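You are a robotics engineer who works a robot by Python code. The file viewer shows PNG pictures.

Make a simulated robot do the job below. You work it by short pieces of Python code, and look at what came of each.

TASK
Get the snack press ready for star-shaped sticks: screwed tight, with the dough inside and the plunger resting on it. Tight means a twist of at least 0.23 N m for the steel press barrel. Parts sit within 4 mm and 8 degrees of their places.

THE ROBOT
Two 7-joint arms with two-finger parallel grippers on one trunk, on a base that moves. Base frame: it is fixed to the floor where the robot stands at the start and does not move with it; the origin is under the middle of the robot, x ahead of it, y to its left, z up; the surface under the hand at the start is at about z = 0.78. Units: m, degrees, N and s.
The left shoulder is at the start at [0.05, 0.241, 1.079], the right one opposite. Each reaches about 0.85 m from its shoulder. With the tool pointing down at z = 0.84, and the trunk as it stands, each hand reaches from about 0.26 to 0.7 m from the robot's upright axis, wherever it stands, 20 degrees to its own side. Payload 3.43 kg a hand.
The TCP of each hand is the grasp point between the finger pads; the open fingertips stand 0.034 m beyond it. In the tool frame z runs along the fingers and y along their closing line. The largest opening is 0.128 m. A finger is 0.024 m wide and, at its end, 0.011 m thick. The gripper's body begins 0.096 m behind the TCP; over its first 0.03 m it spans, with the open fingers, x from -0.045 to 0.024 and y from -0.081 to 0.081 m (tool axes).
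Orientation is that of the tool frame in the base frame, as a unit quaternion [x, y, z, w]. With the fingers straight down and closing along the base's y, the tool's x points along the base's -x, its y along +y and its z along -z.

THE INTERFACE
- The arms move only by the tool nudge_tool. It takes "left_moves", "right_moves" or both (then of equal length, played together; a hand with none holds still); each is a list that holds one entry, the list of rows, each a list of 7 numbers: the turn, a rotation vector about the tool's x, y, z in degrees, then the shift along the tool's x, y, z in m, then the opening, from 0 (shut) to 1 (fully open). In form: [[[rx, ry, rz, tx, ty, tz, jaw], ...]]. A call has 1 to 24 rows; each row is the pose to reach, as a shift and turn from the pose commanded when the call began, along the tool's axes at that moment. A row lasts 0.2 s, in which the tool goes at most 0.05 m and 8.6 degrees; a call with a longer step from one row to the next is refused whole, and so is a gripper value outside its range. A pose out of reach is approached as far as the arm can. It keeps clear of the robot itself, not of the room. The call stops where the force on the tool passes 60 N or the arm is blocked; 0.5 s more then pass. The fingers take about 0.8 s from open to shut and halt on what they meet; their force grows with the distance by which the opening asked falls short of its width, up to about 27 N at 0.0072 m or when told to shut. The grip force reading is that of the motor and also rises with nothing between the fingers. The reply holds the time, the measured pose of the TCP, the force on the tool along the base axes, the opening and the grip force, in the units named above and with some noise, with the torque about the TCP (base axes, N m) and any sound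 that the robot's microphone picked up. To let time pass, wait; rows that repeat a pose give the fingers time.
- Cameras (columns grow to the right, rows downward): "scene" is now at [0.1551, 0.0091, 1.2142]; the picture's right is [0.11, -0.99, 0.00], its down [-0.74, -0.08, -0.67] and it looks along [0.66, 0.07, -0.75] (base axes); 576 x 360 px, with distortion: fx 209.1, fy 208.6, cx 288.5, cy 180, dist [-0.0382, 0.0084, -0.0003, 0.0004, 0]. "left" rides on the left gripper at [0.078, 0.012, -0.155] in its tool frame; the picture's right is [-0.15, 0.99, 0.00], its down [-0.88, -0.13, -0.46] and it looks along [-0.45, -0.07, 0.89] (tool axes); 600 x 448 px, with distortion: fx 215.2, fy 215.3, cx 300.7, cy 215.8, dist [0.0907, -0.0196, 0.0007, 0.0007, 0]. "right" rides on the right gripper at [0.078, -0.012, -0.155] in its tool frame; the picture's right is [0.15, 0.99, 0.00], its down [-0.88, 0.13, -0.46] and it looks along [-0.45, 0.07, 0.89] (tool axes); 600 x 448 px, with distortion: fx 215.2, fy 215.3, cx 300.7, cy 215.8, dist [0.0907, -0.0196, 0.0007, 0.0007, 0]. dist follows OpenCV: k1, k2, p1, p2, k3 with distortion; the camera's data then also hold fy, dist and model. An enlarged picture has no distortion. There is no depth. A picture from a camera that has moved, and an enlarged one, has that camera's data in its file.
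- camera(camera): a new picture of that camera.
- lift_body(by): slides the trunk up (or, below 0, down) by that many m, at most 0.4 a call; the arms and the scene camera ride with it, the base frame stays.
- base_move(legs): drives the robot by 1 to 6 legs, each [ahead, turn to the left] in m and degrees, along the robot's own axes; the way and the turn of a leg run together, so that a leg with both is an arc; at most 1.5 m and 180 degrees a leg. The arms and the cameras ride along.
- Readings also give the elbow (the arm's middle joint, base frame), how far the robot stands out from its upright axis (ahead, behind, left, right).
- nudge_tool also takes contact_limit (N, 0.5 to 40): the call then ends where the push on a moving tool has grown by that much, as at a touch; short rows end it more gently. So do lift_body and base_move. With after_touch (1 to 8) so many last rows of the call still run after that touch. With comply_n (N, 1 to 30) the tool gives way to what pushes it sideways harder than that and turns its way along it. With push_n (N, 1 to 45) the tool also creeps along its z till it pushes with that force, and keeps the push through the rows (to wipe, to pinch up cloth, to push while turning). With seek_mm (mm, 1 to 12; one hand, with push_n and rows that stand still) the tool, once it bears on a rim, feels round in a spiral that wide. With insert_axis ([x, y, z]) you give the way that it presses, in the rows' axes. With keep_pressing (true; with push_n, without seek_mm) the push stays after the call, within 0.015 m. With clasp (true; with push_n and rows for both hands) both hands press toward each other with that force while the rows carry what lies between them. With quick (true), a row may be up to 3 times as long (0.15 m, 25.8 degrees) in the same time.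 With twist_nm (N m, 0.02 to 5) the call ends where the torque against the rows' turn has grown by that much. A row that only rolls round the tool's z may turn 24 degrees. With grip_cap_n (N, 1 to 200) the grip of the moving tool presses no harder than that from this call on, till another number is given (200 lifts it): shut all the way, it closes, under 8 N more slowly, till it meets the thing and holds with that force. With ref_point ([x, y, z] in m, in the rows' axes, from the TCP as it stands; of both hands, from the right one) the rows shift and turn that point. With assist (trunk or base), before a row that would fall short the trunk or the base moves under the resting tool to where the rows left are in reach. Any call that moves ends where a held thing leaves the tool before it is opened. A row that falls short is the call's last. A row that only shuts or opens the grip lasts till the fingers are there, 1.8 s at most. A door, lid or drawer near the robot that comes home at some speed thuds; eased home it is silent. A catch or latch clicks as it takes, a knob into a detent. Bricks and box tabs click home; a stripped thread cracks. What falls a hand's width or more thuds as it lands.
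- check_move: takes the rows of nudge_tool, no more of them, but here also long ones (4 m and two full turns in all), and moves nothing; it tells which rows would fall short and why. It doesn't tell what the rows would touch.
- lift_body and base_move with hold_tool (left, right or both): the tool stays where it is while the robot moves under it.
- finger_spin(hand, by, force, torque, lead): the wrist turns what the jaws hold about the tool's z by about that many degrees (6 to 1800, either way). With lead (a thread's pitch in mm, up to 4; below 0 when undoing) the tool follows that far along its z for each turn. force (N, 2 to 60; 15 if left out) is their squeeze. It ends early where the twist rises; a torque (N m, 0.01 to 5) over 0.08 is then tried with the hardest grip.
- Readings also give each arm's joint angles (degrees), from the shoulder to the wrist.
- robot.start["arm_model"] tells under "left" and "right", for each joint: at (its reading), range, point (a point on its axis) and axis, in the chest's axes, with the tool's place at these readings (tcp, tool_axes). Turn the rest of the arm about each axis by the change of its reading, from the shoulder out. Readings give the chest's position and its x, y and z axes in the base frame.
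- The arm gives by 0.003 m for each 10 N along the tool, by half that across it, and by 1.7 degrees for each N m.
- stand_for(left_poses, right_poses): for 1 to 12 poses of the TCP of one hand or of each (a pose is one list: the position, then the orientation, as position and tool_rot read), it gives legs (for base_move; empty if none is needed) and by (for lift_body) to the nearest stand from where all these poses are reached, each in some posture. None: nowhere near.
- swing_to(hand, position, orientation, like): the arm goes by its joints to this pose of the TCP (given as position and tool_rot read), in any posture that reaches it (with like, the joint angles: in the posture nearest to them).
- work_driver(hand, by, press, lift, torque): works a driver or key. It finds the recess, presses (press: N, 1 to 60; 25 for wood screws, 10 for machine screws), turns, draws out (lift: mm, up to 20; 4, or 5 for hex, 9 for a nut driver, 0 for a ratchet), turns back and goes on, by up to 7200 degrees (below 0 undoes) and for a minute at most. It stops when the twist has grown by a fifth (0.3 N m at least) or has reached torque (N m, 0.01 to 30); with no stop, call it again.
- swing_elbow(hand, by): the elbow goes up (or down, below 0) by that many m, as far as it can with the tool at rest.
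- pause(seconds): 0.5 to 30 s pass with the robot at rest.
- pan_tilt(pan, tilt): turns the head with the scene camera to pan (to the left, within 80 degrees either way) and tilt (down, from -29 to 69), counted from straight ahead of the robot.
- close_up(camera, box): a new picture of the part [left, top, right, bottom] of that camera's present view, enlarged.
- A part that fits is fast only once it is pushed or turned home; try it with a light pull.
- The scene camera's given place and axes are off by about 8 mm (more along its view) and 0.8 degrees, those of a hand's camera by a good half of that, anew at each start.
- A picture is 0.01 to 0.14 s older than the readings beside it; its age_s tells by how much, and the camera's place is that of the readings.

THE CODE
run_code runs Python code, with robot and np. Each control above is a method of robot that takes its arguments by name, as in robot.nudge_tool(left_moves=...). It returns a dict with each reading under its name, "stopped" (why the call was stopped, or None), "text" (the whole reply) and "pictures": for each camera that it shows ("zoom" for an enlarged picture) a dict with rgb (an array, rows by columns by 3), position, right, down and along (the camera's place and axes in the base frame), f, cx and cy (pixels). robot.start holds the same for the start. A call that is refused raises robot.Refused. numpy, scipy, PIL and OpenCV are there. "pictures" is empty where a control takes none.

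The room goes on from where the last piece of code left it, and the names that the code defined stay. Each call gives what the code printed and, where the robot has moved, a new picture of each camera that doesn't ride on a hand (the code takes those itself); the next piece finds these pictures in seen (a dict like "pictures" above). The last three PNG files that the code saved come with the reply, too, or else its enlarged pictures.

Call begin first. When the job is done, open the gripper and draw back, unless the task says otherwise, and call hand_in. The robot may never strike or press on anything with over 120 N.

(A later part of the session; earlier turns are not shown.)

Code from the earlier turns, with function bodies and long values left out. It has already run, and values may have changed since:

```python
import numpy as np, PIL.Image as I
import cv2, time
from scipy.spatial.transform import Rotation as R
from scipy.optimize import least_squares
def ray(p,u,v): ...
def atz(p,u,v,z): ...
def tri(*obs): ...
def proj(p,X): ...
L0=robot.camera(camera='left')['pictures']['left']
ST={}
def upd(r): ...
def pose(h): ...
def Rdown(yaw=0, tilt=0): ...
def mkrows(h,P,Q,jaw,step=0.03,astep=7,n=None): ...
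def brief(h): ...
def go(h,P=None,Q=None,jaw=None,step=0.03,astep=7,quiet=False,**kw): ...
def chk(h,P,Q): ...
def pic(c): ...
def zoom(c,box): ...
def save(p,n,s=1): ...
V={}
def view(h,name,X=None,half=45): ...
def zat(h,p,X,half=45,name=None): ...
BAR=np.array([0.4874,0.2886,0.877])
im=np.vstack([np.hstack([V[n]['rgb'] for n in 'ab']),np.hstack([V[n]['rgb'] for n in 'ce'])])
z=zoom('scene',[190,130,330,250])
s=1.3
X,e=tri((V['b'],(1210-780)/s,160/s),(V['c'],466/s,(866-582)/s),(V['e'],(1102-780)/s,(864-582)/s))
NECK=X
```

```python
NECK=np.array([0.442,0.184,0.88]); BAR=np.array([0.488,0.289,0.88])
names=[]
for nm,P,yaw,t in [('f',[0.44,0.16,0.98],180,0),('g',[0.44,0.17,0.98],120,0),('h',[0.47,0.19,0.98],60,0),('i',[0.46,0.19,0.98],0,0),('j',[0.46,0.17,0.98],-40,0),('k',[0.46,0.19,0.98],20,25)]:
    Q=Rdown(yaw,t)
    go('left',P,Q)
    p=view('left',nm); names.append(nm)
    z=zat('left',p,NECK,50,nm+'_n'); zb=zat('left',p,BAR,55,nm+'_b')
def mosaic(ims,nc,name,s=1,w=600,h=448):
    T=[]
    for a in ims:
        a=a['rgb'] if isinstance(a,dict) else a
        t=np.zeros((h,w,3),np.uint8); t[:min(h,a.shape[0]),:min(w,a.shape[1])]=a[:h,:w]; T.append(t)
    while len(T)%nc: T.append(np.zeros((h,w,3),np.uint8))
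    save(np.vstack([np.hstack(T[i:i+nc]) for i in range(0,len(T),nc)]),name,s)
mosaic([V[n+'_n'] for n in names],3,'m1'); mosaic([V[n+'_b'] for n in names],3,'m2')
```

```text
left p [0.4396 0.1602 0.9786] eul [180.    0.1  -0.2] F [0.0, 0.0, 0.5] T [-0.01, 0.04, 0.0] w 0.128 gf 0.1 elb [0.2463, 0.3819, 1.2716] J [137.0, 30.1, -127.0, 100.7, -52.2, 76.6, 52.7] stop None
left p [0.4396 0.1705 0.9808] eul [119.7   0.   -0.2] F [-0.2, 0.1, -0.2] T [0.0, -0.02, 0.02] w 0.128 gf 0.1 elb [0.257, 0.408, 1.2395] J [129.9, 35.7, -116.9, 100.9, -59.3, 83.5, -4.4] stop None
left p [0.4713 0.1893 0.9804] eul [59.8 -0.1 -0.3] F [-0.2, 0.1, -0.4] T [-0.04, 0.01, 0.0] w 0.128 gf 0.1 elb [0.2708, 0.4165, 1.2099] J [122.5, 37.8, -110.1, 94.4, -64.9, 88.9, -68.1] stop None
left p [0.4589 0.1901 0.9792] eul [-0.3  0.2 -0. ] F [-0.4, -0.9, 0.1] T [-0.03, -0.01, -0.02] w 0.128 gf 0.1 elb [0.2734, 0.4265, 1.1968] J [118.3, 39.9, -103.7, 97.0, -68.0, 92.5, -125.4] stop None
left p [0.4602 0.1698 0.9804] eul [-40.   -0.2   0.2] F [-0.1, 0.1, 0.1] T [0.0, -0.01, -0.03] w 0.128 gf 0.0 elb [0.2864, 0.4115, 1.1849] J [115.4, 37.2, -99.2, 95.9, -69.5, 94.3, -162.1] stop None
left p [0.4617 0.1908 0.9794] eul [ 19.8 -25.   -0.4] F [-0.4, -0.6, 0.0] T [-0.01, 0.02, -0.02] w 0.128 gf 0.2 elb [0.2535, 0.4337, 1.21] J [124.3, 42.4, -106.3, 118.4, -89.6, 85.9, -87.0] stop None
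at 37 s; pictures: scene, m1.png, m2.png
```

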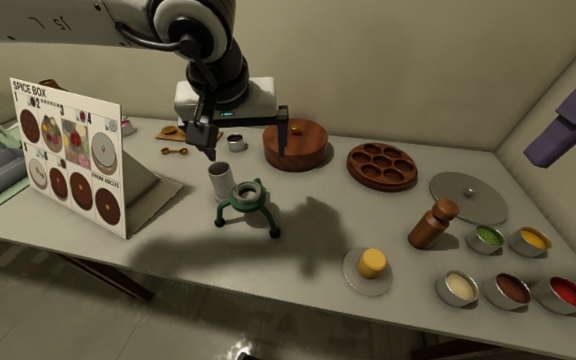

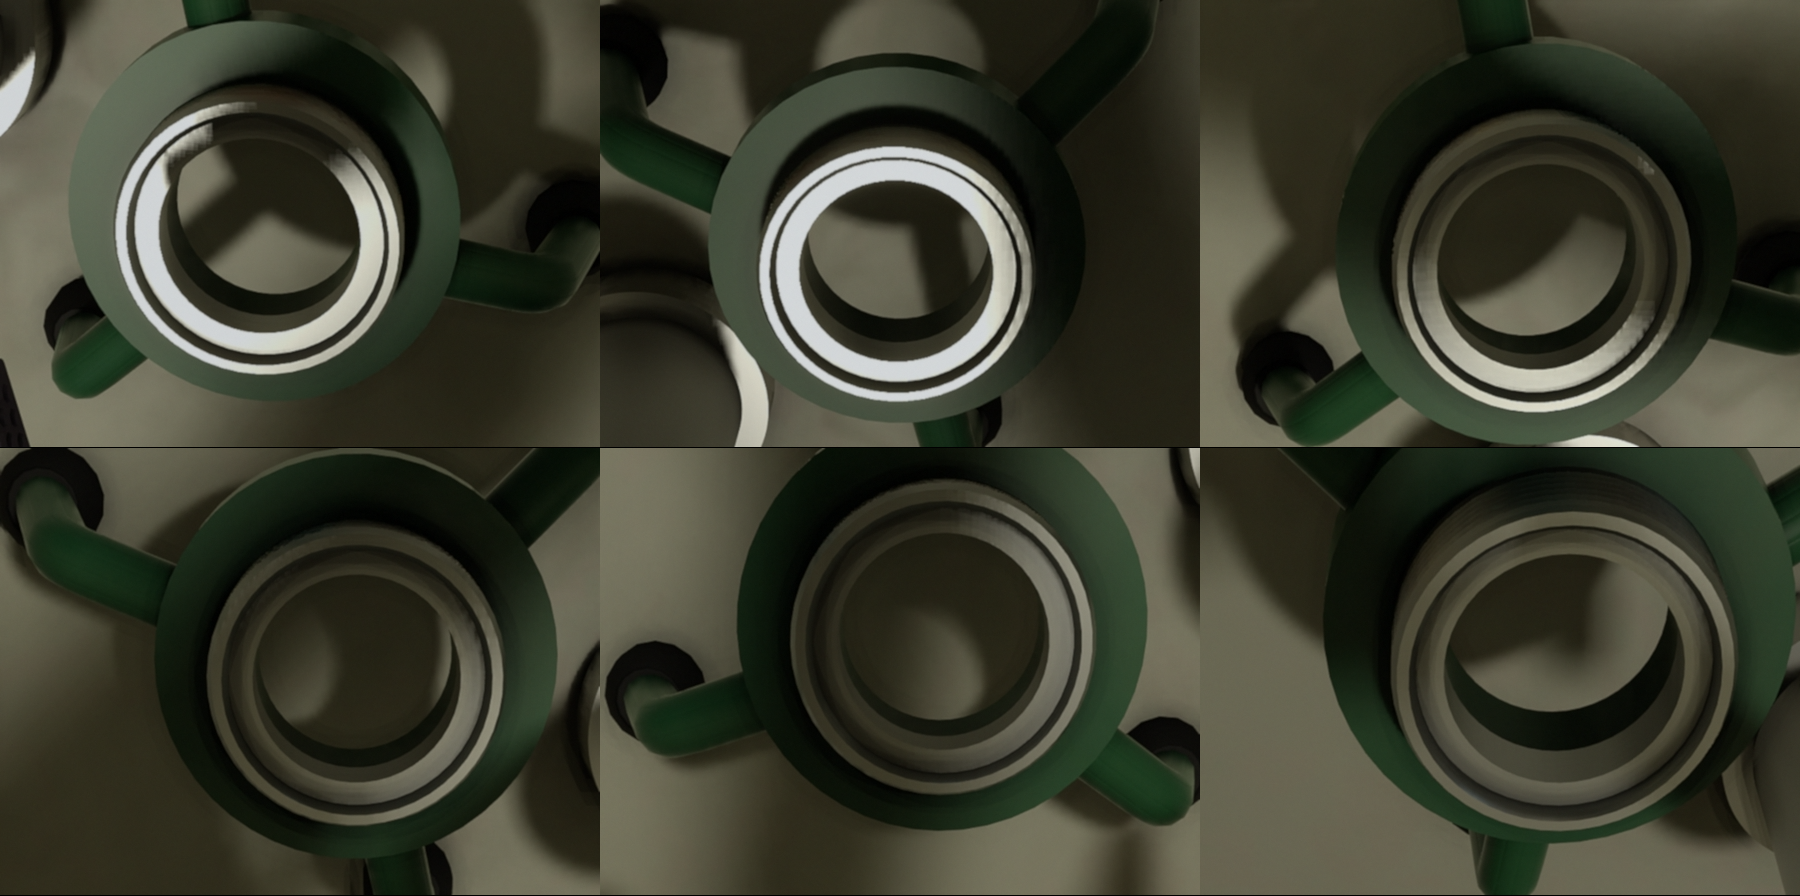

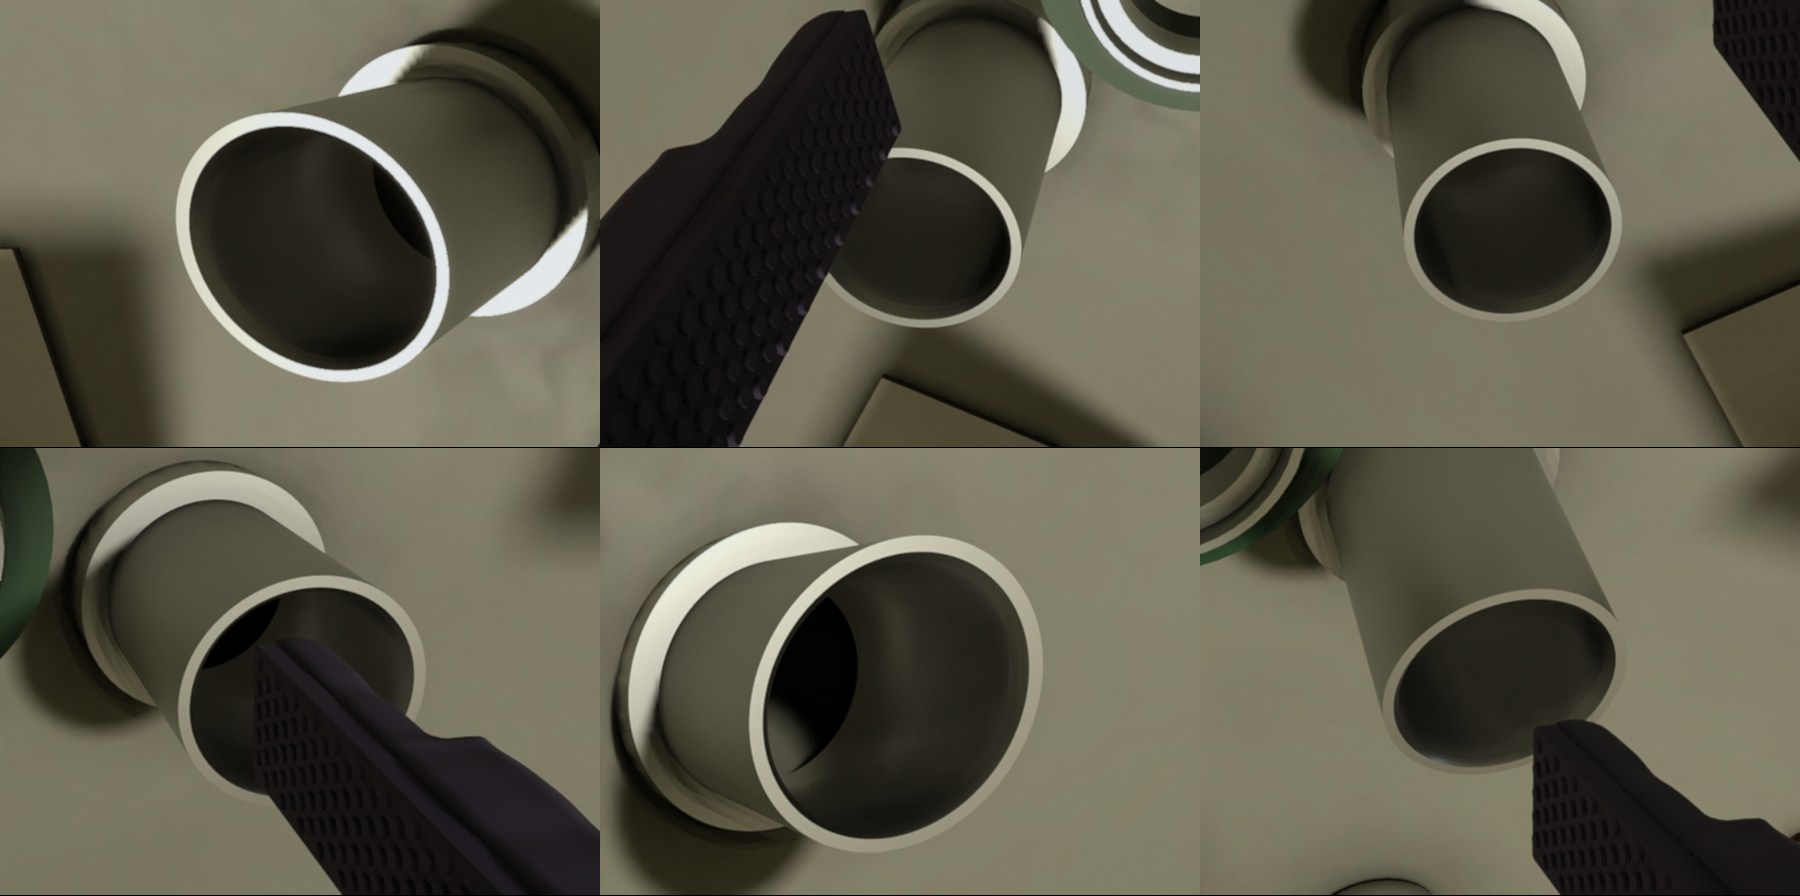

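```python
from scipy.ndimage import map_coordinates, gaussian_filter
def rays(p,uv):
    uv=np.atleast_2d(np.array(uv,float))
    if p.get('dist') is not None:
        K=np.array([[p['f'],0,p['cx']],[0,p.get('fy',p['f']),p['cy']],[0,0,1.]])
        xy=cv2.undistortPointsIter(uv[:,None,:],K,np.array(p['dist'],float),None,None,(3,50,1e-9))[:,0]
    else: xy=(uv-[p['cx'],p['cy']])/p['f']
    d=xy[:,:1]*np.array(p['right'])+xy[:,1:]*np.array(p['down'])+np.array(p['along'])
    return np.array(p['position']),d
def onz(p,uv,z):
    o,d=rays(p,uv); return o+d*((z-o[2])/d[:,2])[:,None]
def fitc(xy):
    A=np.c_[2*xy,np.ones(len(xy))]; s=np.linalg.lstsq(A,(xy**2).sum(1),rcond=None)[0]
    c=s[:2]; r=np.sqrt(s[2]+c@c)
    o=least_squares(lambda v:np.linalg.norm(xy-v[:2],axis=1)-v[2],[*c,r],loss='cauchy',f_scale=0.0002)
    return o.x[:2],o.x[2]
def circ(c,r,z,n=90,a=None):
    if a is None: a=np.linspace(0,2*np.pi,n,endpoint=False)
    return np.c_[c[0]+r*np.cos(a),c[1]+r*np.sin(a),np.full(len(a),z)]
def edge(p,c,r,z,pol=1,w=(6,3,2),thr=2.0,ch=None):
    g=gaussian_filter(p['rgb'].astype(float).mean(2) if ch is None else ch(p['rgb'].astype(float)),0.8)
    for ww in w:
        U=proj(p,circ(c,r,z,120)); N=proj(p,circ(c,r+1e-4,z,120))-U; N/=np.linalg.norm(N,axis=1)[:,None]
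        t=np.arange(-ww-1,ww+1.01,0.25); pts=[]
        for u,n in zip(U,N):
            q=u+t[:,None]*n
            if q.min()<1 or q[:,0].max()>g.shape[1]-2 or q[:,1].max()>g.shape[0]-2: continue
            pr=map_coordinates(g,[q[:,1],q[:,0]],order=3,prefilter=False); d=np.gradient(pr,t)
            d=np.abs(d) if pol==0 else d*pol
            k=np.argmax(d)
            if d[k]>thr and 1<k<len(t)-2: pts.append(q[k])
        pts=np.array(pts); xy=onz(p,pts,z)[:,:2]; c,r=fitc(xy)
    e=np.abs(np.linalg.norm(xy-c,axis=1)-r); k=e<0.0003
    return pts[k],c,r
def drawc(p,cs,pts=None):
    im=p['rgb'].copy()
    for (c,r,z) in cs:
        for u,v in proj(p,circ(c,r,z,90)): cv2.circle(im,(int(round(u)),int(round(v))),1,(255,0,0),-1)
    if pts is not None:
        for u,v in pts: cv2.circle(im,(int(round(u)),int(round(v))),1,(0,255,255),-1)
    return im
seedN={'f':[(128,238),(260,364),(389,238),(258,113)],'g':[(170,272),(295,392),(421,272),(293,157)],'h':[(205,272),(333,401),(478,262),(345,125)],'i':[(222,232),(356,364),(491,232),(356,100)],'j':[(205,188),(342,332),(481,188),(342,57)],'k':[(209,222),(355,368),(521,210),(372,78)]}
seedB={'f':[(189,218),(345,371),(436,275),(280,126)],'g':[(328,320),(411,250),(305,157),(232,270)],'h':[(214,240),(305,313),(411,224),(322,148)],'i':[(190,262),(322,139),(414,225),(245,338)],'j':[(164,270),(320,104),(429,218),(270,390)],'k':[(194,258),(340,151),(416,212),(265,318)]}
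OBS=[];ims=[]
for sfx,seed,z in (('_n',seedN,0.88),('_b',seedB,0.88)):
    for n in names:
        p=V[n+sfx]; c,r=fitc(onz(p,seed[n],z)[:,:2])
        pts,c,r=edge(p,c,r,z,1,(4,3,2)); print(n,sfx,len(pts),c,r)
        OBS.append((p,sfx,pts)); ims.append(drawc(p,[],pts))
mosaic(ims,4,'m',0.75)
def corr(p,x):
    P,Q=p['tcp']; q=dict(p)
    dR=Q*R.from_rotvec(x[3:6])*Q.inv()
    q['position']=np.array(p['position'])+Q.apply(x[:3])
    for k in('right','down','along'): q[k]=dR.apply(np.array(p[k]))
    return q
def res(x):
    out=[]
    for p,s,pts in OBS:
        g=x[6:10] if s=='_n' else x[10:14]
        xy=onz(corr(p,x),pts,g[2])[:,:2]
        out.append((np.linalg.norm(xy-g[:2],axis=1)-g[3])/0.0003/np.sqrt(len(pts)/4))
    out.append(x[:3]/0.004); out.append(x[3:6]/0.01)
    return np.concatenate(out)
o=least_squares(res,[0,0,0,0,0,0,0.44,0.184,0.88,0.027,0.488,0.289,0.88,0.024],x_scale=0.001)
print(o.x[:3],np.degrees(o.x[3:6]),o.x[6:10],o.x[10:],o.cost)
print(np.sqrt(np.diag(np.linalg.inv(o.jac.T@o.jac))))
CAL={'left':o.x[:6].copy(),'right':np.zeros(6)}
for p,s,pts in OBS:
    g=o.x[6:10] if s=='_n' else o.x[10:14]
    c,r=fitc(onz(corr(p,o.x),pts,g[2])[:,:2]); print(s,(c-g[:2])*1000,(r-g[3])*1000)
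```

```text
f _n 120 [0.4386 0.1929] 0.026702656787958943
g _n 120 [0.4384 0.1965] 0.026750090289628423
h _n 120 [0.4424 0.1975] 0.026617867203370418
i _n 120 [0.447  0.1947] 0.02669569112734559
j _n 120 [0.4455 0.1922] 0.0267294113950137
k _n 120 [0.4438 0.1961] 0.026802873956272143
f _b 120 [0.4815 0.287 ] 0.02537129729520389
g _b 89 [0.4827 0.2924] 0.025471460053411717
h _b 120 [0.4877 0.2921] 0.025274338320215906
i _b 92 [0.4931 0.2874] 0.025244629561881525
j _b 120 [0.491  0.2843] 0.0252369332177256
k _b 106 [0.4926 0.291 ] 0.025566336848496143
[ 0.0015 -0.003   0.008 ] [-0.2739  0.1113 -0.0368] [0.4424 0.1932 0.8786 0.026 ] [0.4849 0.2815 0.8844 0.024 ] 39.04889574179217
[0.0008 0.0006 0.001  0.0022 0.0025 0.0028 0.0001 0.0002 0.0008 0.0002 0.0004 0.0007 0.0007 0.0002]
_n [0.358  0.2776] -0.018757184681861272
_n [-0.6181 -0.2642] 0.04221359922373588
_n [ 0.0429 -0.196 ] -0.05149738290108688
_n [ 0.8483 -0.0667] 0.009805964371337877
_n [-0.4921 -0.0868] 0.049050557390788174
_n [-0.1353  0.3348] -0.04790207228131185
_b [0.3625 0.1633] -0.01332323089367135
_b [-0.5009  0.0001] 0.04994347423725731
_b [ 0.0027 -0.2306] -0.028592165095143313
_b [ 0.8317 -0.0486] 0.006550183860101755
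_b [-0.5628  0.0408] 0.028339501329903427
_b [-0.0846  0.2266] -0.002644842211227405
at 37 s; pictures: m.png
```

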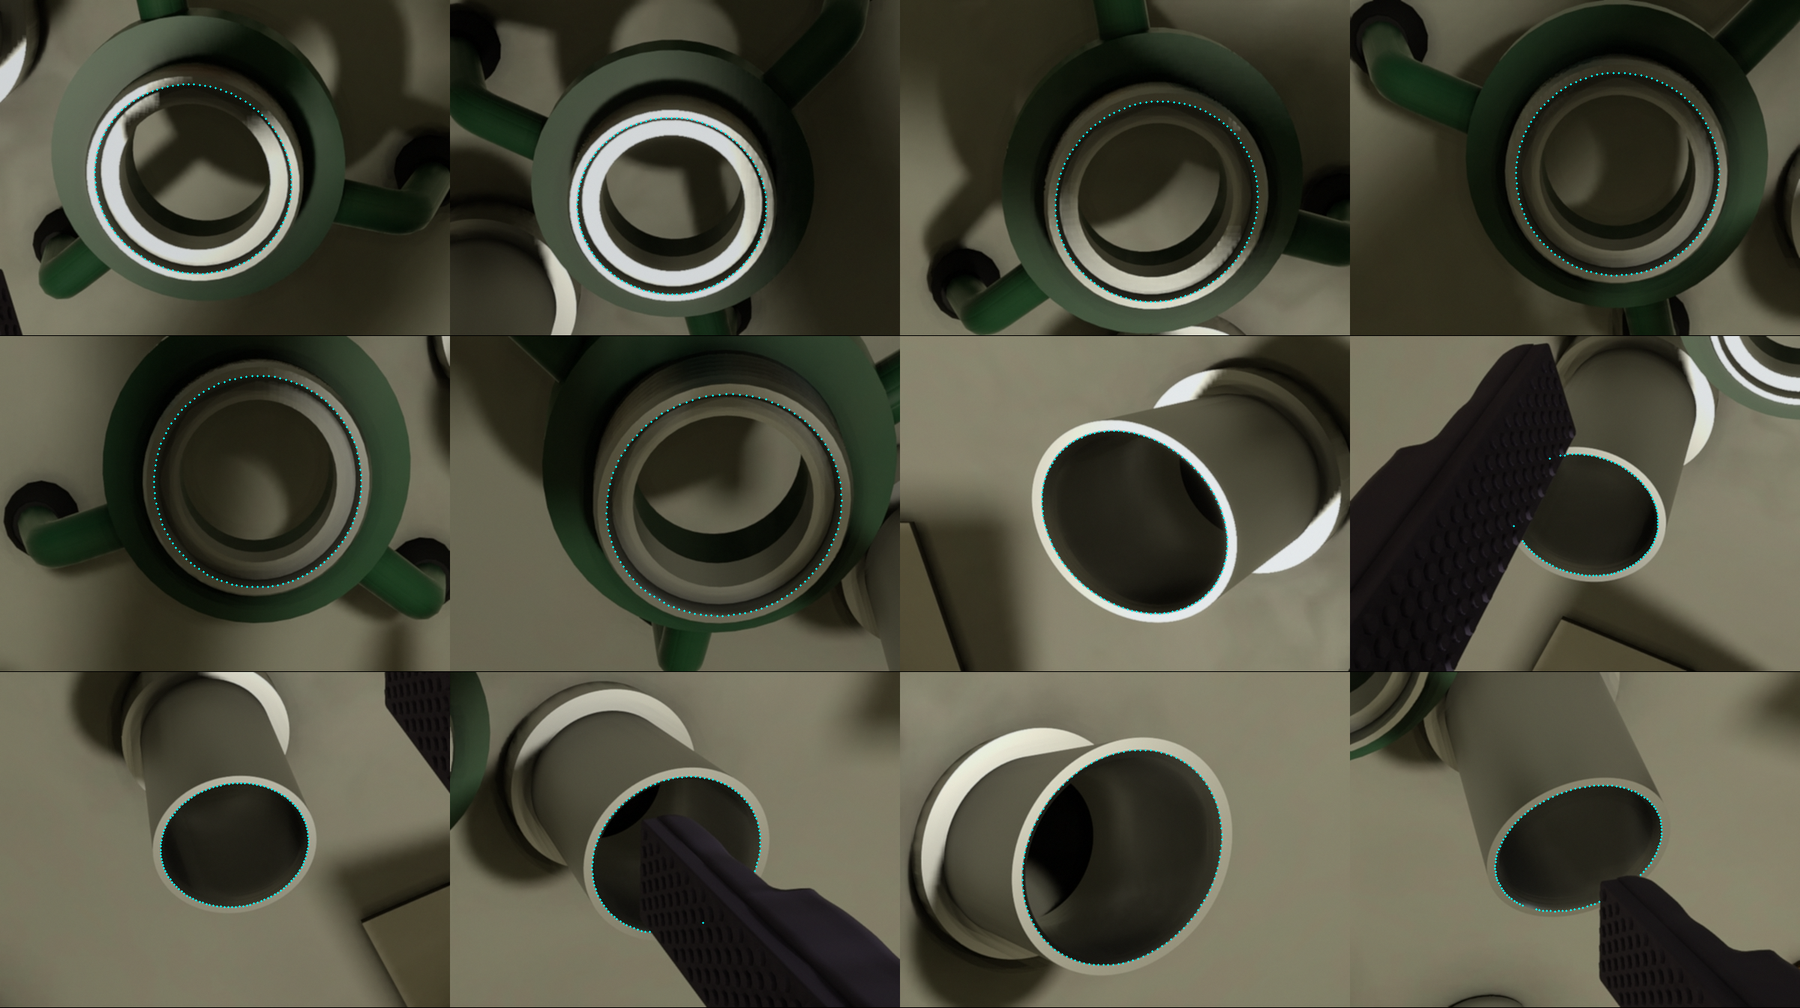

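```python
def C(p): return corr(p,CAL[p['hand']])
for n,uvs in (('i_b',[(258,197),(253,316)]),('k_b',[(334,281),(333,408)]),('g_b',[(265,10),(301,130)])):
    p=C(V[n]);P,Q=p['tcp']
    for uv in uvs:
        o_,d=ray(p,*uv); ot=Q.inv().apply(o_-P); dt=Q.inv().apply(d)
        print(n,'z=.034:',ot+dt*(0.034-ot[2])/dt[2],' |y|=.064:',ot+dt*(np.sign(dt[1])*0.064-ot[1])/dt[1])
def fit_multi(obs,c0,r0,z0,fixc=False):
    def f(v):
        return np.concatenate([np.linalg.norm(onz(p,pts,v[2])[:,:2]-v[:2],axis=1)-v[3] for p,pts in obs])
    o=least_squares(f,[*c0,z0,r0],loss='cauchy',f_scale=0.0005,x_scale=0.001); return o.x,np.median(np.abs(o.fun))
NECK=np.array([0.4424,0.1932,0.8786]); BAR=np.array([0.4849,0.2815,0.8844])
def rz(p,pts,c,z0):
    # radius and height of a circle about a known vertical axis
    o=least_squares(lambda v:np.linalg.norm(onz(p,pts,v[1])[:,:2]-c,axis=1)-v[0],[0.025,z0],x_scale=0.001); return o.x,np.abs(o.fun).max()
def cen(n,sfx):
    for p,s,pts in OBS:
        if p is V[n+sfx]: return fitc(onz(C(p),pts,(NECK if sfx=='_n' else BAR)[2])[:,:2])[0]
c=cen('g','_n');p=C(V['g_n'])
print('outer',rz(p,[(160,272),(295,401),(432,272),(293,147)],c,0.88))
print('seat outer',rz(p,[(177,272),(295,381),(415,272)],c,0.88))
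print('bore top',rz(p,[(199,270),(295,361),(393,270),(293,181)],c,0.88))
print('green top',rz(p,[(110,245),(295,421),(485,245),(293,67)],c,0.87))
c=cen('j','_b');p=C(V['j_b'])
print('bar outer',rz(p,[(149,272),(320,87),(443,218),(270,404)],c,0.88))
print('collar top outer',rz(p,[(29,240),(190,75),(150,383),(70,135)],c,0.80))
print('collar top inner',rz(p,[(60,245),(175,112),(90,160),(100,325)],c,0.80))
save(V['j_b'],'z',2); save(V['k_n'],'z2',2)
```

```text
i_b z=.034: [0.0094 0.0633 0.034 ]  |y|=.064: [0.0085 0.064  0.0363]
i_b z=.034: [-0.0115  0.0626  0.034 ]  |y|=.064: [-0.0137  0.064   0.0385]
k_b z=.034: [0.0101 0.0632 0.034 ]  |y|=.064: [0.009  0.064  0.0367]
k_b z=.034: [-0.0125  0.0631  0.034 ]  |y|=.064: [-0.0139  0.064   0.0368]
g_b z=.034: [ 0.0117 -0.0636  0.034 ]  |y|=.064: [ 0.0114 -0.064   0.0349]
g_b z=.034: [-0.0114 -0.064   0.034 ]  |y|=.064: [-0.0114 -0.064   0.0341]
outer (array([0.028 , 0.8789]), np.float64(0.0001931831266664373))
seat outer (array([0.0248, 0.8758]), np.float64(8.704055430475144e-05))
bore top (array([0.0201, 0.8755]), np.float64(0.00013563107919636538))
green top (array([0.0404, 0.8649]), np.float64(0.0002690399730688048))
bar outer (array([0.0266, 0.8845]), np.float64(1.5091125579010795e-05))
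collar top outer (array([0.0338, 0.8054]), np.float64(0.0003348496276330895))
collar top inner (array([0.0256, 0.8025]), np.float64(0.001054111818230171))
at 37 s; pictures: z.png, z2.png
```

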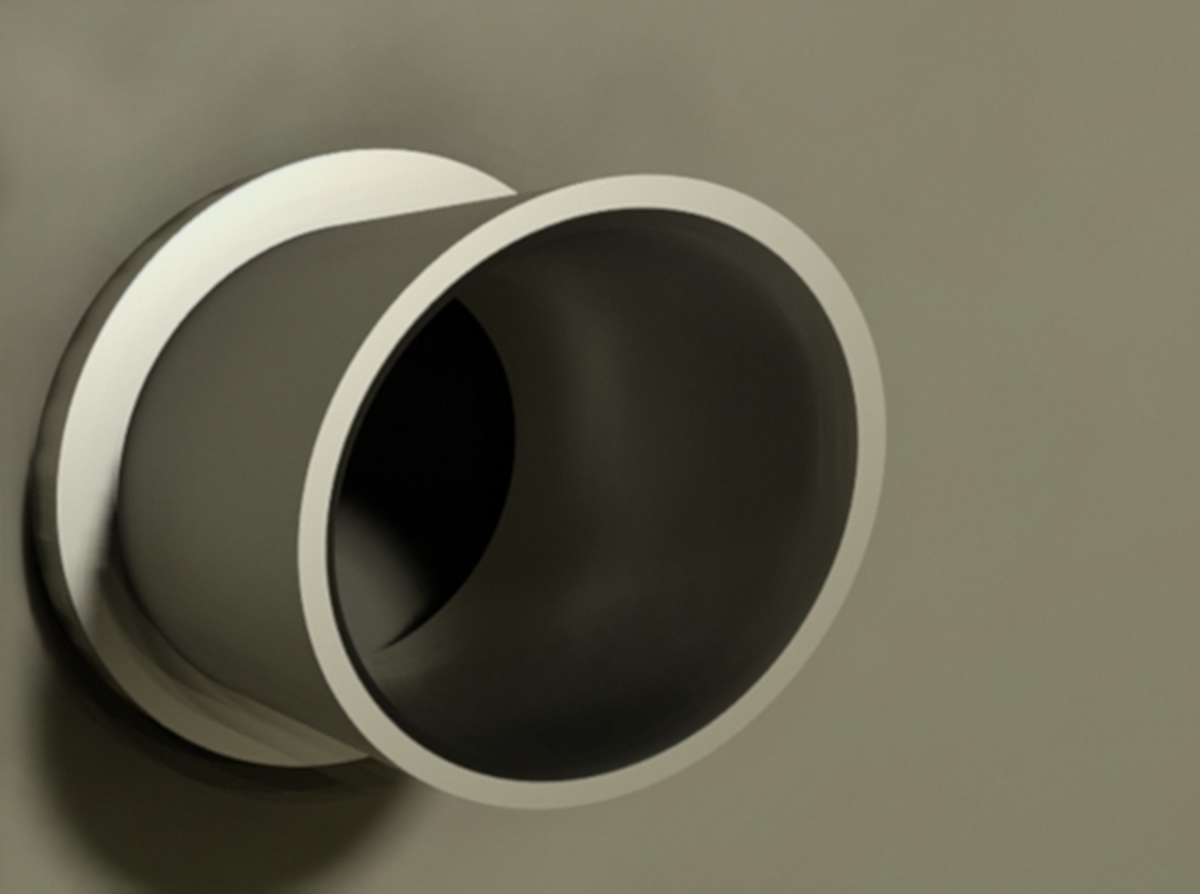

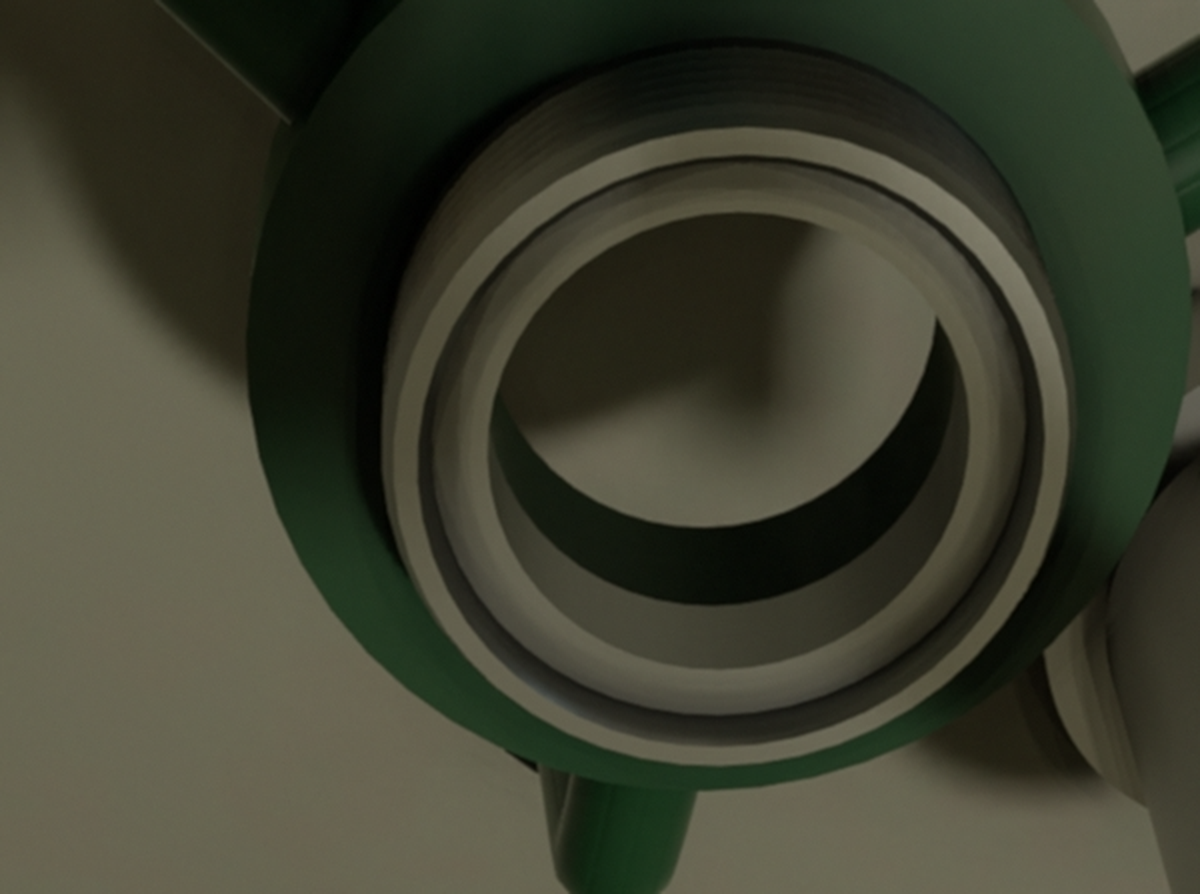

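```python
go('left',[0.45,0.17,1.12],Rdown(30,0))
p=view('left','l'); save(p,'l',2)
SC=pic('scene'); save(SC,'s',2)
L0['tcp']=(np.array(robot.start['left_position']),R.from_quat(robot.start['left_tool_rot'])); L0['hand']='left'
save(L0,'l0',2)
```

```text
left p [0.4486 0.1692 1.1201] eul [30.1  0.1  0.1] F [0.0, -0.1, -0.9] T [0.0, 0.03, -0.01] w 0.128 gf 0.0 elb [0.2639, 0.3826, 1.2603] J [130.5, 30.4, -98.9, 80.3, -57.1, 107.6, -97.7] stop None
at 39 s; pictures: scene, l.png, s.png, l0.png
```

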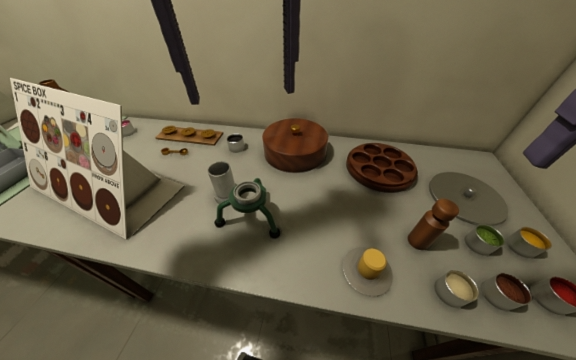

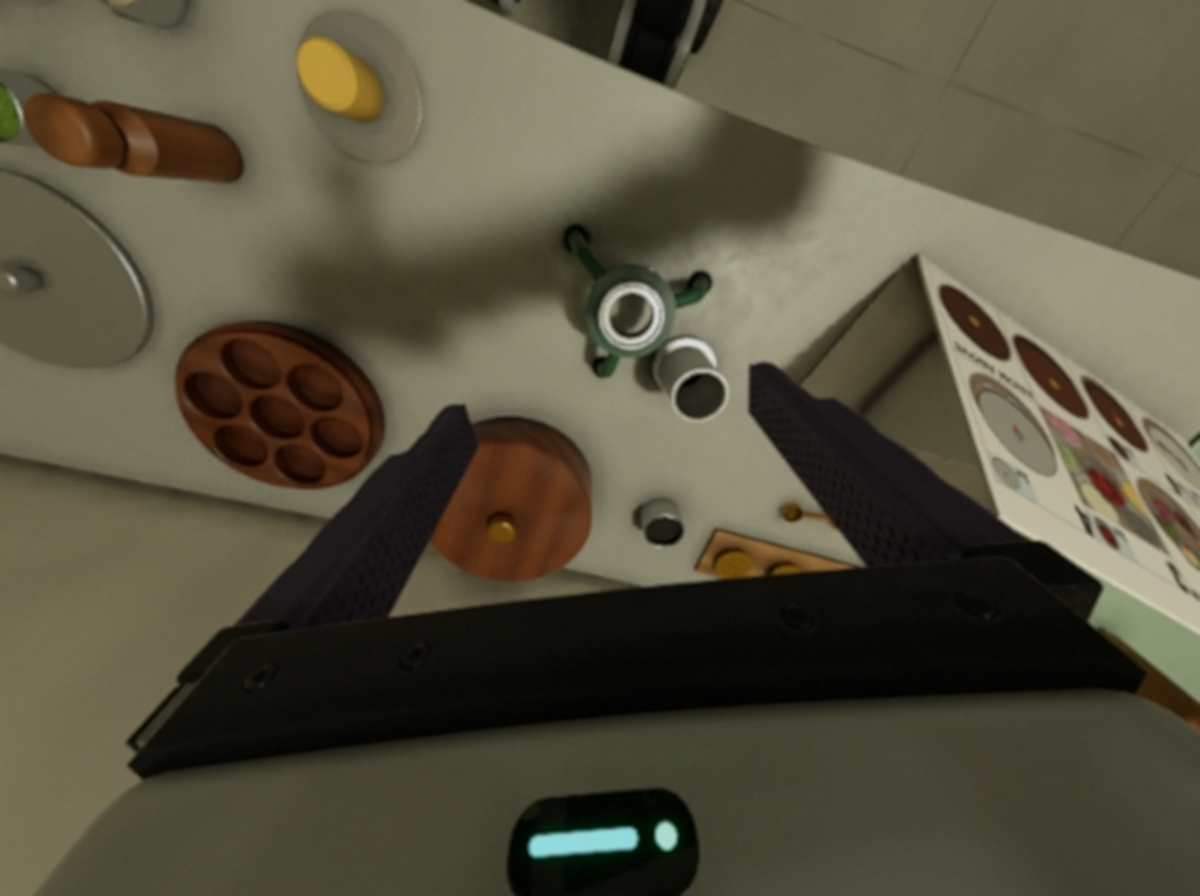

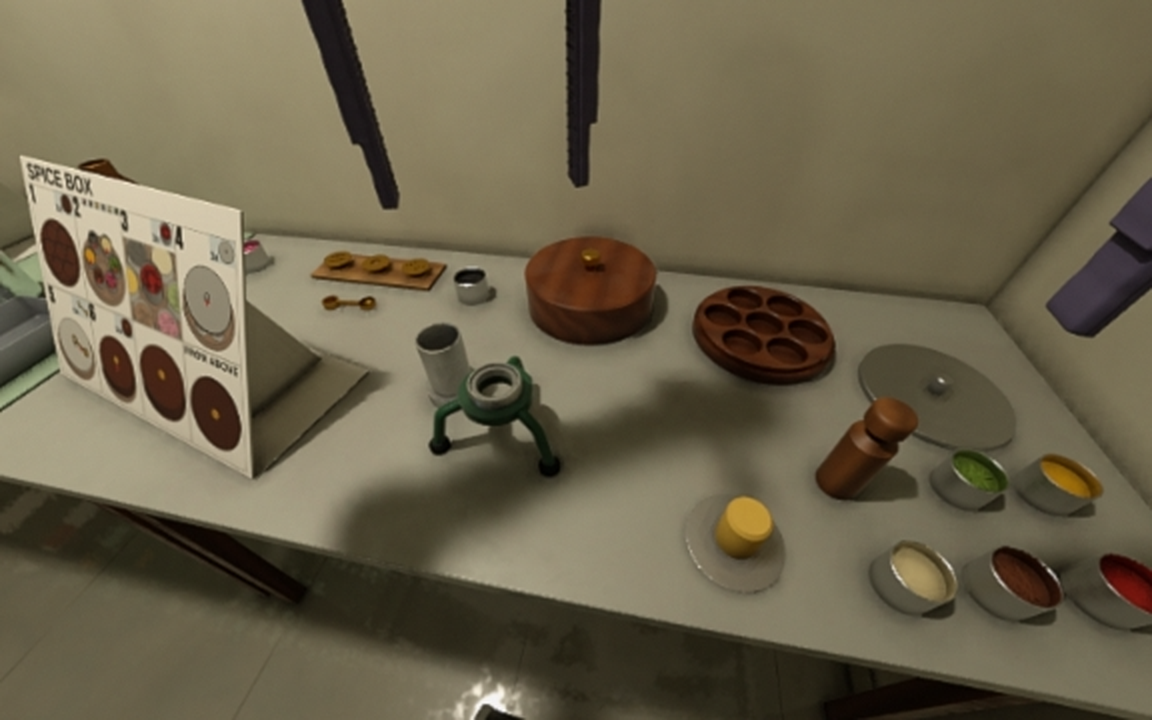

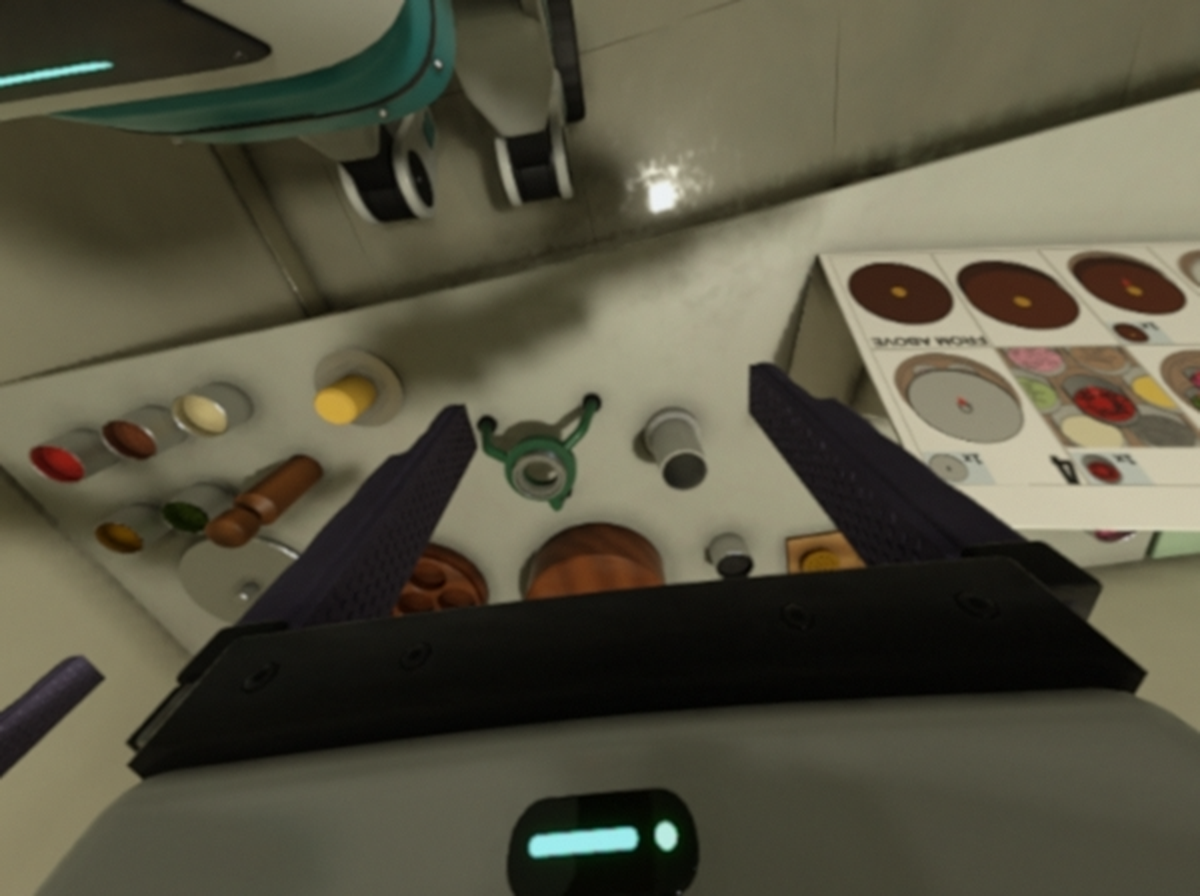

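```python
pl=C(V['l']); l0=C(L0)
print('card TR',tri((SC,241/2,210/2),(pl,1005/2,530/2)))
print('card BR',tri((SC,252/2,476/2),(pl,918/2,256/2),(l0,818/2,256/2)))
print('card BL',atz(SC,57/2,372/2,0.78),'TL',atz(SC,20/2,156/2,1.06),'base back',atz(SC,370/2,370/2,0.78))
print('table front',[atz(pl,u/2,v/2,0.78) for u,v in[(500,12),(800,140),(1190,272)]],[atz(l0,u/2,v/2,0.78) for u,v in[(20,380),(820,192),(1190,92)]])
print('table back',[atz(pl,u/2,v/2,0.78) for u,v in[(10,457),(320,515),(640,585)]])
print('wheels',atz(l0,390/2,220/2,0.06),atz(l0,540/2,203/2,0.06), atz(pl,650/2,70/2,0.06))
print('legs',atz(SC,300/2,598/2,0.),atz(SC,830/2,700/2,0.))
print('discs',atz(pl,733/2,563/2,0.80),atz(SC,377/2,263/2,0.80),atz(SC,418/2,267/2,0.80))
print('cup',tri((SC,470/2,277/2),(pl,662/2,530/2)),'knob',tri((SC,591/2,256/2),(pl,501/2,529/2)))
for yaw,t in [(45,30),(45,45),(45,60),(30,60)]:
    print(yaw,t,chk('left',[0.716,0.563,0.83],Rdown(yaw,t)))
```

```text
card TR (array([0.4583, 0.4609, 1.0303]), [0.0027, 0.0027])
card BR (array([0.2987, 0.4581, 0.7758]), [0.0074, 0.0031, 0.0055])
card BL [0.3506 0.8858 0.78  ] TL [0.4629 0.7701 1.06  ] base back [0.4804 0.4246 0.78  ]
table front [array([0.2799, 0.0115, 0.78  ]), array([0.261 , 0.2891, 0.78  ]), array([0.225, 0.711, 0.78 ])] [array([ 0.313 , -0.4469,  0.78  ]), array([0.2423, 0.4474, 0.78  ]), array([0.2193, 0.7523, 0.78  ])]
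table back [array([ 0.8938, -0.4097,  0.78  ]), array([ 0.8629, -0.0769,  0.78  ]), array([0.8298, 0.383 , 0.78  ])]
wheels [ 0.1792 -0.288   0.06  ] [0.19   0.0865 0.06  ] [0.102  0.1471 0.06  ]
legs [0.2699 0.8202 0.    ] [ 0.4086 -0.5139 -0.    ]
discs [0.7232 0.4781 0.8   ] [0.711  0.5608 0.8   ] [0.7181 0.4781 0.8   ]
cup (array([0.6971, 0.357 , 0.8125]), [0.0033, 0.0033]) knob (array([0.7236, 0.1524, 0.87  ]), [0.0011, 0.0011])
45 30 left hand would fall short: row 8 (row 8: the arm is stretched; short by 0.03 m and 2.0 degrees; no clear posture reaches the last pose from here; it does with the base 0.1 m ahead and 0.0 to the left; it does with the tool turned by [21.0, -21.0, 0.0] degrees about the base axes; with assist the robot looks for a place from which the rows are in reach)
45 45 every row is in reach
45 60 every row is in reach
30 60 every row is in reach
at 39 s; pictures: scene
```

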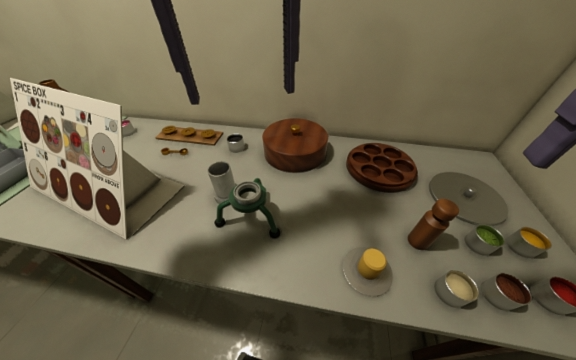

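```python
print(chk('right',[0.40,-0.22,1.08],Rdown(80)))
go('right',[0.40,-0.22,1.08],Rdown(80))
p=view('right','rb'); save(p,'rb',2)
q=Rdown(0).as_quat().tolist()
print(robot.stand_for(left_poses=[[0.713,0.562,0.83,*q],[0.713,0.562,0.95,*q],[0.442,0.193,0.91,*q],[0.485,0.281,0.88,*q]],right_poses=[[0.374,-0.092,0.84,*q],[0.475,-0.21,0.9,*q],[0.442,0.193,1.08,*q]])['text'])
```

```text
every row is in reach
right p [ 0.3995 -0.2192  1.0805] eul [80.3  0.   0. ] F [0.9, 0.7, -0.8] T [-0.01, 0.0, -0.03] w 0.128 gf 0.1 elb [0.2379, -0.4506, 1.2156] J [126.7, 45.9, -93.3, 100.1, 119.9, -107.6, -22.2] stop None
legs: [[0.0, 76.0], [0.3092, 0.0], [0.0, -91.0]]
by: 0.0
at 42 s; pictures: scene, rb.png
```

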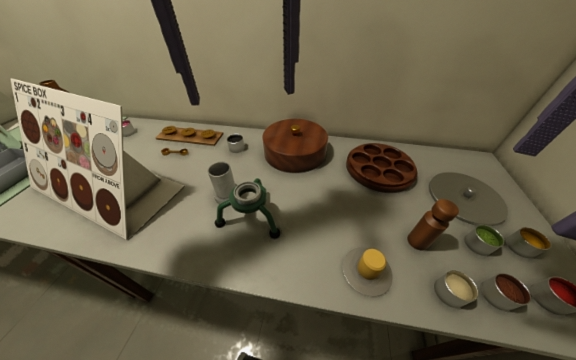

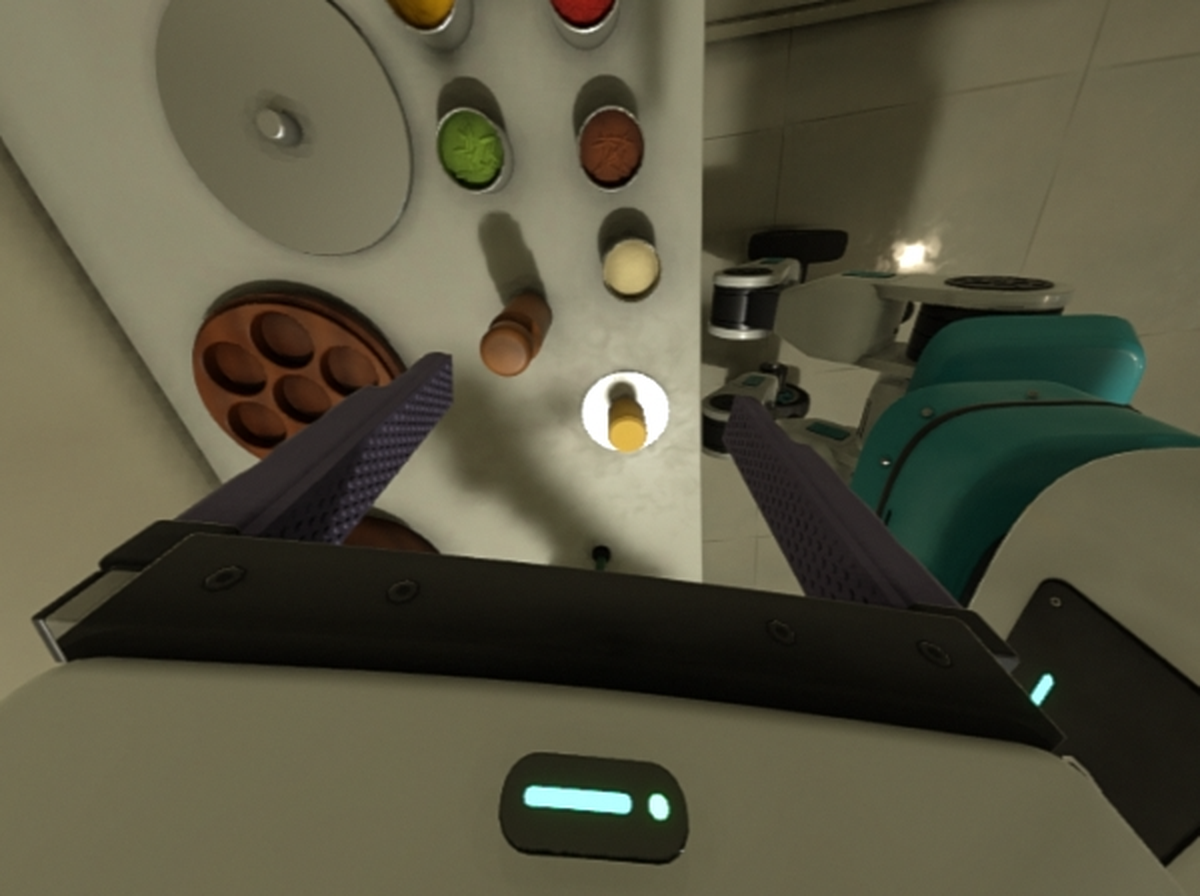

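```python
def mir(p):
    q=dict(p)
    for k in('position','right','down','along'): q[k]=np.array(p[k])*[1,-1,1]
    return q
m=mir(l0); rb=V['rb']
print(tri((m,383/2,114/2),(rb,886/2,463/2)),tri((m,438/2,65/2),(rb,927/2,412/2)))
for z in(0.75,0.85,0.95): print(z,atz(rb,855/2,480/2,z),atz(l0,300/2,137/2,z),atz(l0,455/2,50/2,z))
print('dough',tri((rb,628/2,432/2),(pl,328/2,72/2)),'plunger top',tri((rb,506/2,350/2),(pl,60/2,125/2)))
```

```text
(array([ 0.1436, -0.0822,  0.8882]), [0.0008, 0.0008]) (array([ 0.1215, -0.13  ,  0.8844]), [0.0001, 0.0001])
0.75 [0.0748 0.0301 0.75  ] [ 0.1244 -0.0545  0.75  ] [0.0801 0.1155 0.75  ]
0.85 [ 0.141  -0.0374  0.85  ] [ 0.1425 -0.0015  0.85  ] [0.1065 0.1367 0.85  ]
0.95 [ 0.2071 -0.1049  0.95  ] [0.1606 0.0516 0.95  ] [0.1329 0.1579 0.95  ]
dough (array([ 0.3739, -0.0879,  0.8289]), [0.0007, 0.0007]) plunger top (array([ 0.4722, -0.202 ,  0.9047]), [0.0027, 0.0027])
at 42 s; pictures: none, as the robot has not moved
```

```python
print('wall',atz(rb,720/2,42/2,0),atz(rb,900/2,8/2,0),'floor seen',atz(rb,1190/2,10/2,0),atz(rb,1190/2,400/2,0))
go('right',[0.38,-0.18,1.09],Rdown(0))
r=upd(robot.lift_body(by=0.10)); print(r['stopped'],r['chest position'],r['stands out'])
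r=upd(robot.base_move(legs=[[-0.12,0],[0,90]])); print(r['stopped'],r['robot x, y, heading'],r['stands out'])
robot.pan_tilt(pan=0,tilt=40)
```

```text
wall [ 0.142  -0.5851  0.    ] [-0.2142 -0.617   0.    ] floor seen [-0.7849 -0.5858  0.    ] [-1.2569  0.2734  0.    ]
right p [ 0.3802 -0.1805  1.0912] eul [-0.2 -0.1  0.1] F [1.2, 0.3, -0.4] T [0.01, -0.01, -0.02] w 0.128 gf 0.0 elb [0.2225, -0.4265, 1.262] J [138.0, 40.2, -104.5, 101.5, 128.7, -100.1, 60.3] stop None
None [0.0002, -0.0024, 1.1795] [0.503, 0.28, 0.449, 0.493]
None [-0.1198, 0.0003, 90.2] [0.503, 0.28, 0.448, 0.492]
at 53 s; pictures: scene
```

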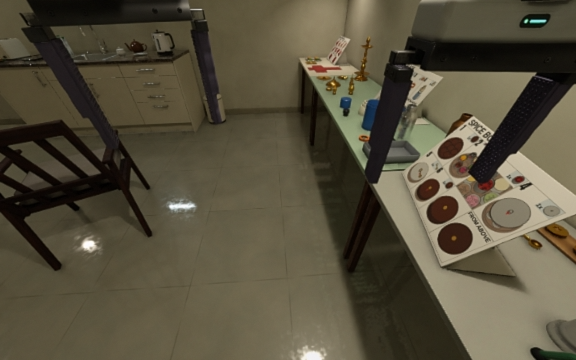

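```python
r=upd(robot.base_move(legs=[[0.345,0],[0,-105]])); print(r['stopped'],r['robot x, y, heading'],r['stands out'])
r=upd(robot.base_move(legs=[[0.12,0]])); print(r['stopped'],r['robot x, y, heading'],r['stands out'])
brief('left');brief('right')
robot.pan_tilt(pan=20,tilt=50)
```

```text
None [-0.1161, 0.3462, -15.1] [0.503, 0.28, 0.448, 0.492]
None [-0.0051, 0.3114, -15.0] [0.504, 0.28, 0.448, 0.492]
left p [0.4701 0.3601 1.219 ] eul [15.5  0.1  0.2] F [0.2, -0.4, -0.1] T [-0.03, 0.02, 0.03] w 0.128 gf 0.0 elb [0.3435, 0.6151, 1.3565] J [131.0, 30.3, -99.7, 80.3, -56.7, 107.2, -97.4] stop None
right p [0.3137 0.042  1.1908] eul [-15.1   0.1  -0. ] F [0.3, 0.7, -0.2] T [-0.03, 0.0, 0.01] w 0.128 gf 0.0 elb [0.0953, -0.1537, 1.3638] J [138.7, 39.7, -105.6, 101.2, 129.2, -99.9, 59.6] stop None
at 63 s; pictures: scene
```

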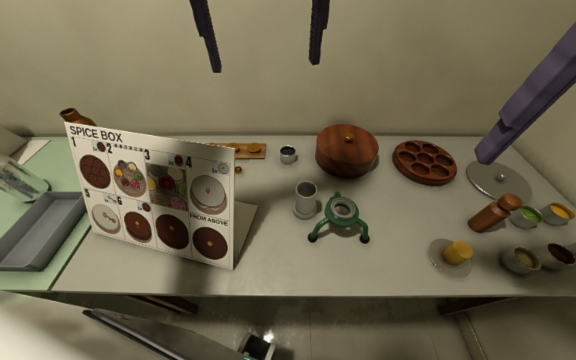

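```python
r=upd(robot.base_move(legs=[[0.07,0]])); print(r['stopped'],r['robot x, y, heading'],r['stands out'],r['chest position'])
brief('left')
for P in([0.713,0.562,0.83],[0.713,0.562,0.92],[0.68,0.56,1.10],[0.442,0.193,0.91],[0.485,0.281,0.88]):
    print(P,chk('left',P,Rdown(0)))
```

```text
None [0.058, 0.2948, -15.2] [0.504, 0.28, 0.448, 0.492] [0.0592, 0.2959, 1.1776]
left p [0.5375 0.3412 1.2192] eul [15.5  0.1  0.2] F [0.0, 0.2, -0.1] T [-0.01, 0.02, -0.01] w 0.128 gf 0.0 elb [0.4091, 0.5956, 1.3562] J [131.0, 30.3, -99.7, 80.3, -56.7, 107.2, -97.4] stop None
[0.713, 0.562, 0.83] every row is in reach
[0.713, 0.562, 0.92] every row is in reach
[0.68, 0.56, 1.1] every row is in reach
[0.442, 0.193, 0.91] every row is in reach
[0.485, 0.281, 0.88] every row is in reach
at 64 s; pictures: scene
```

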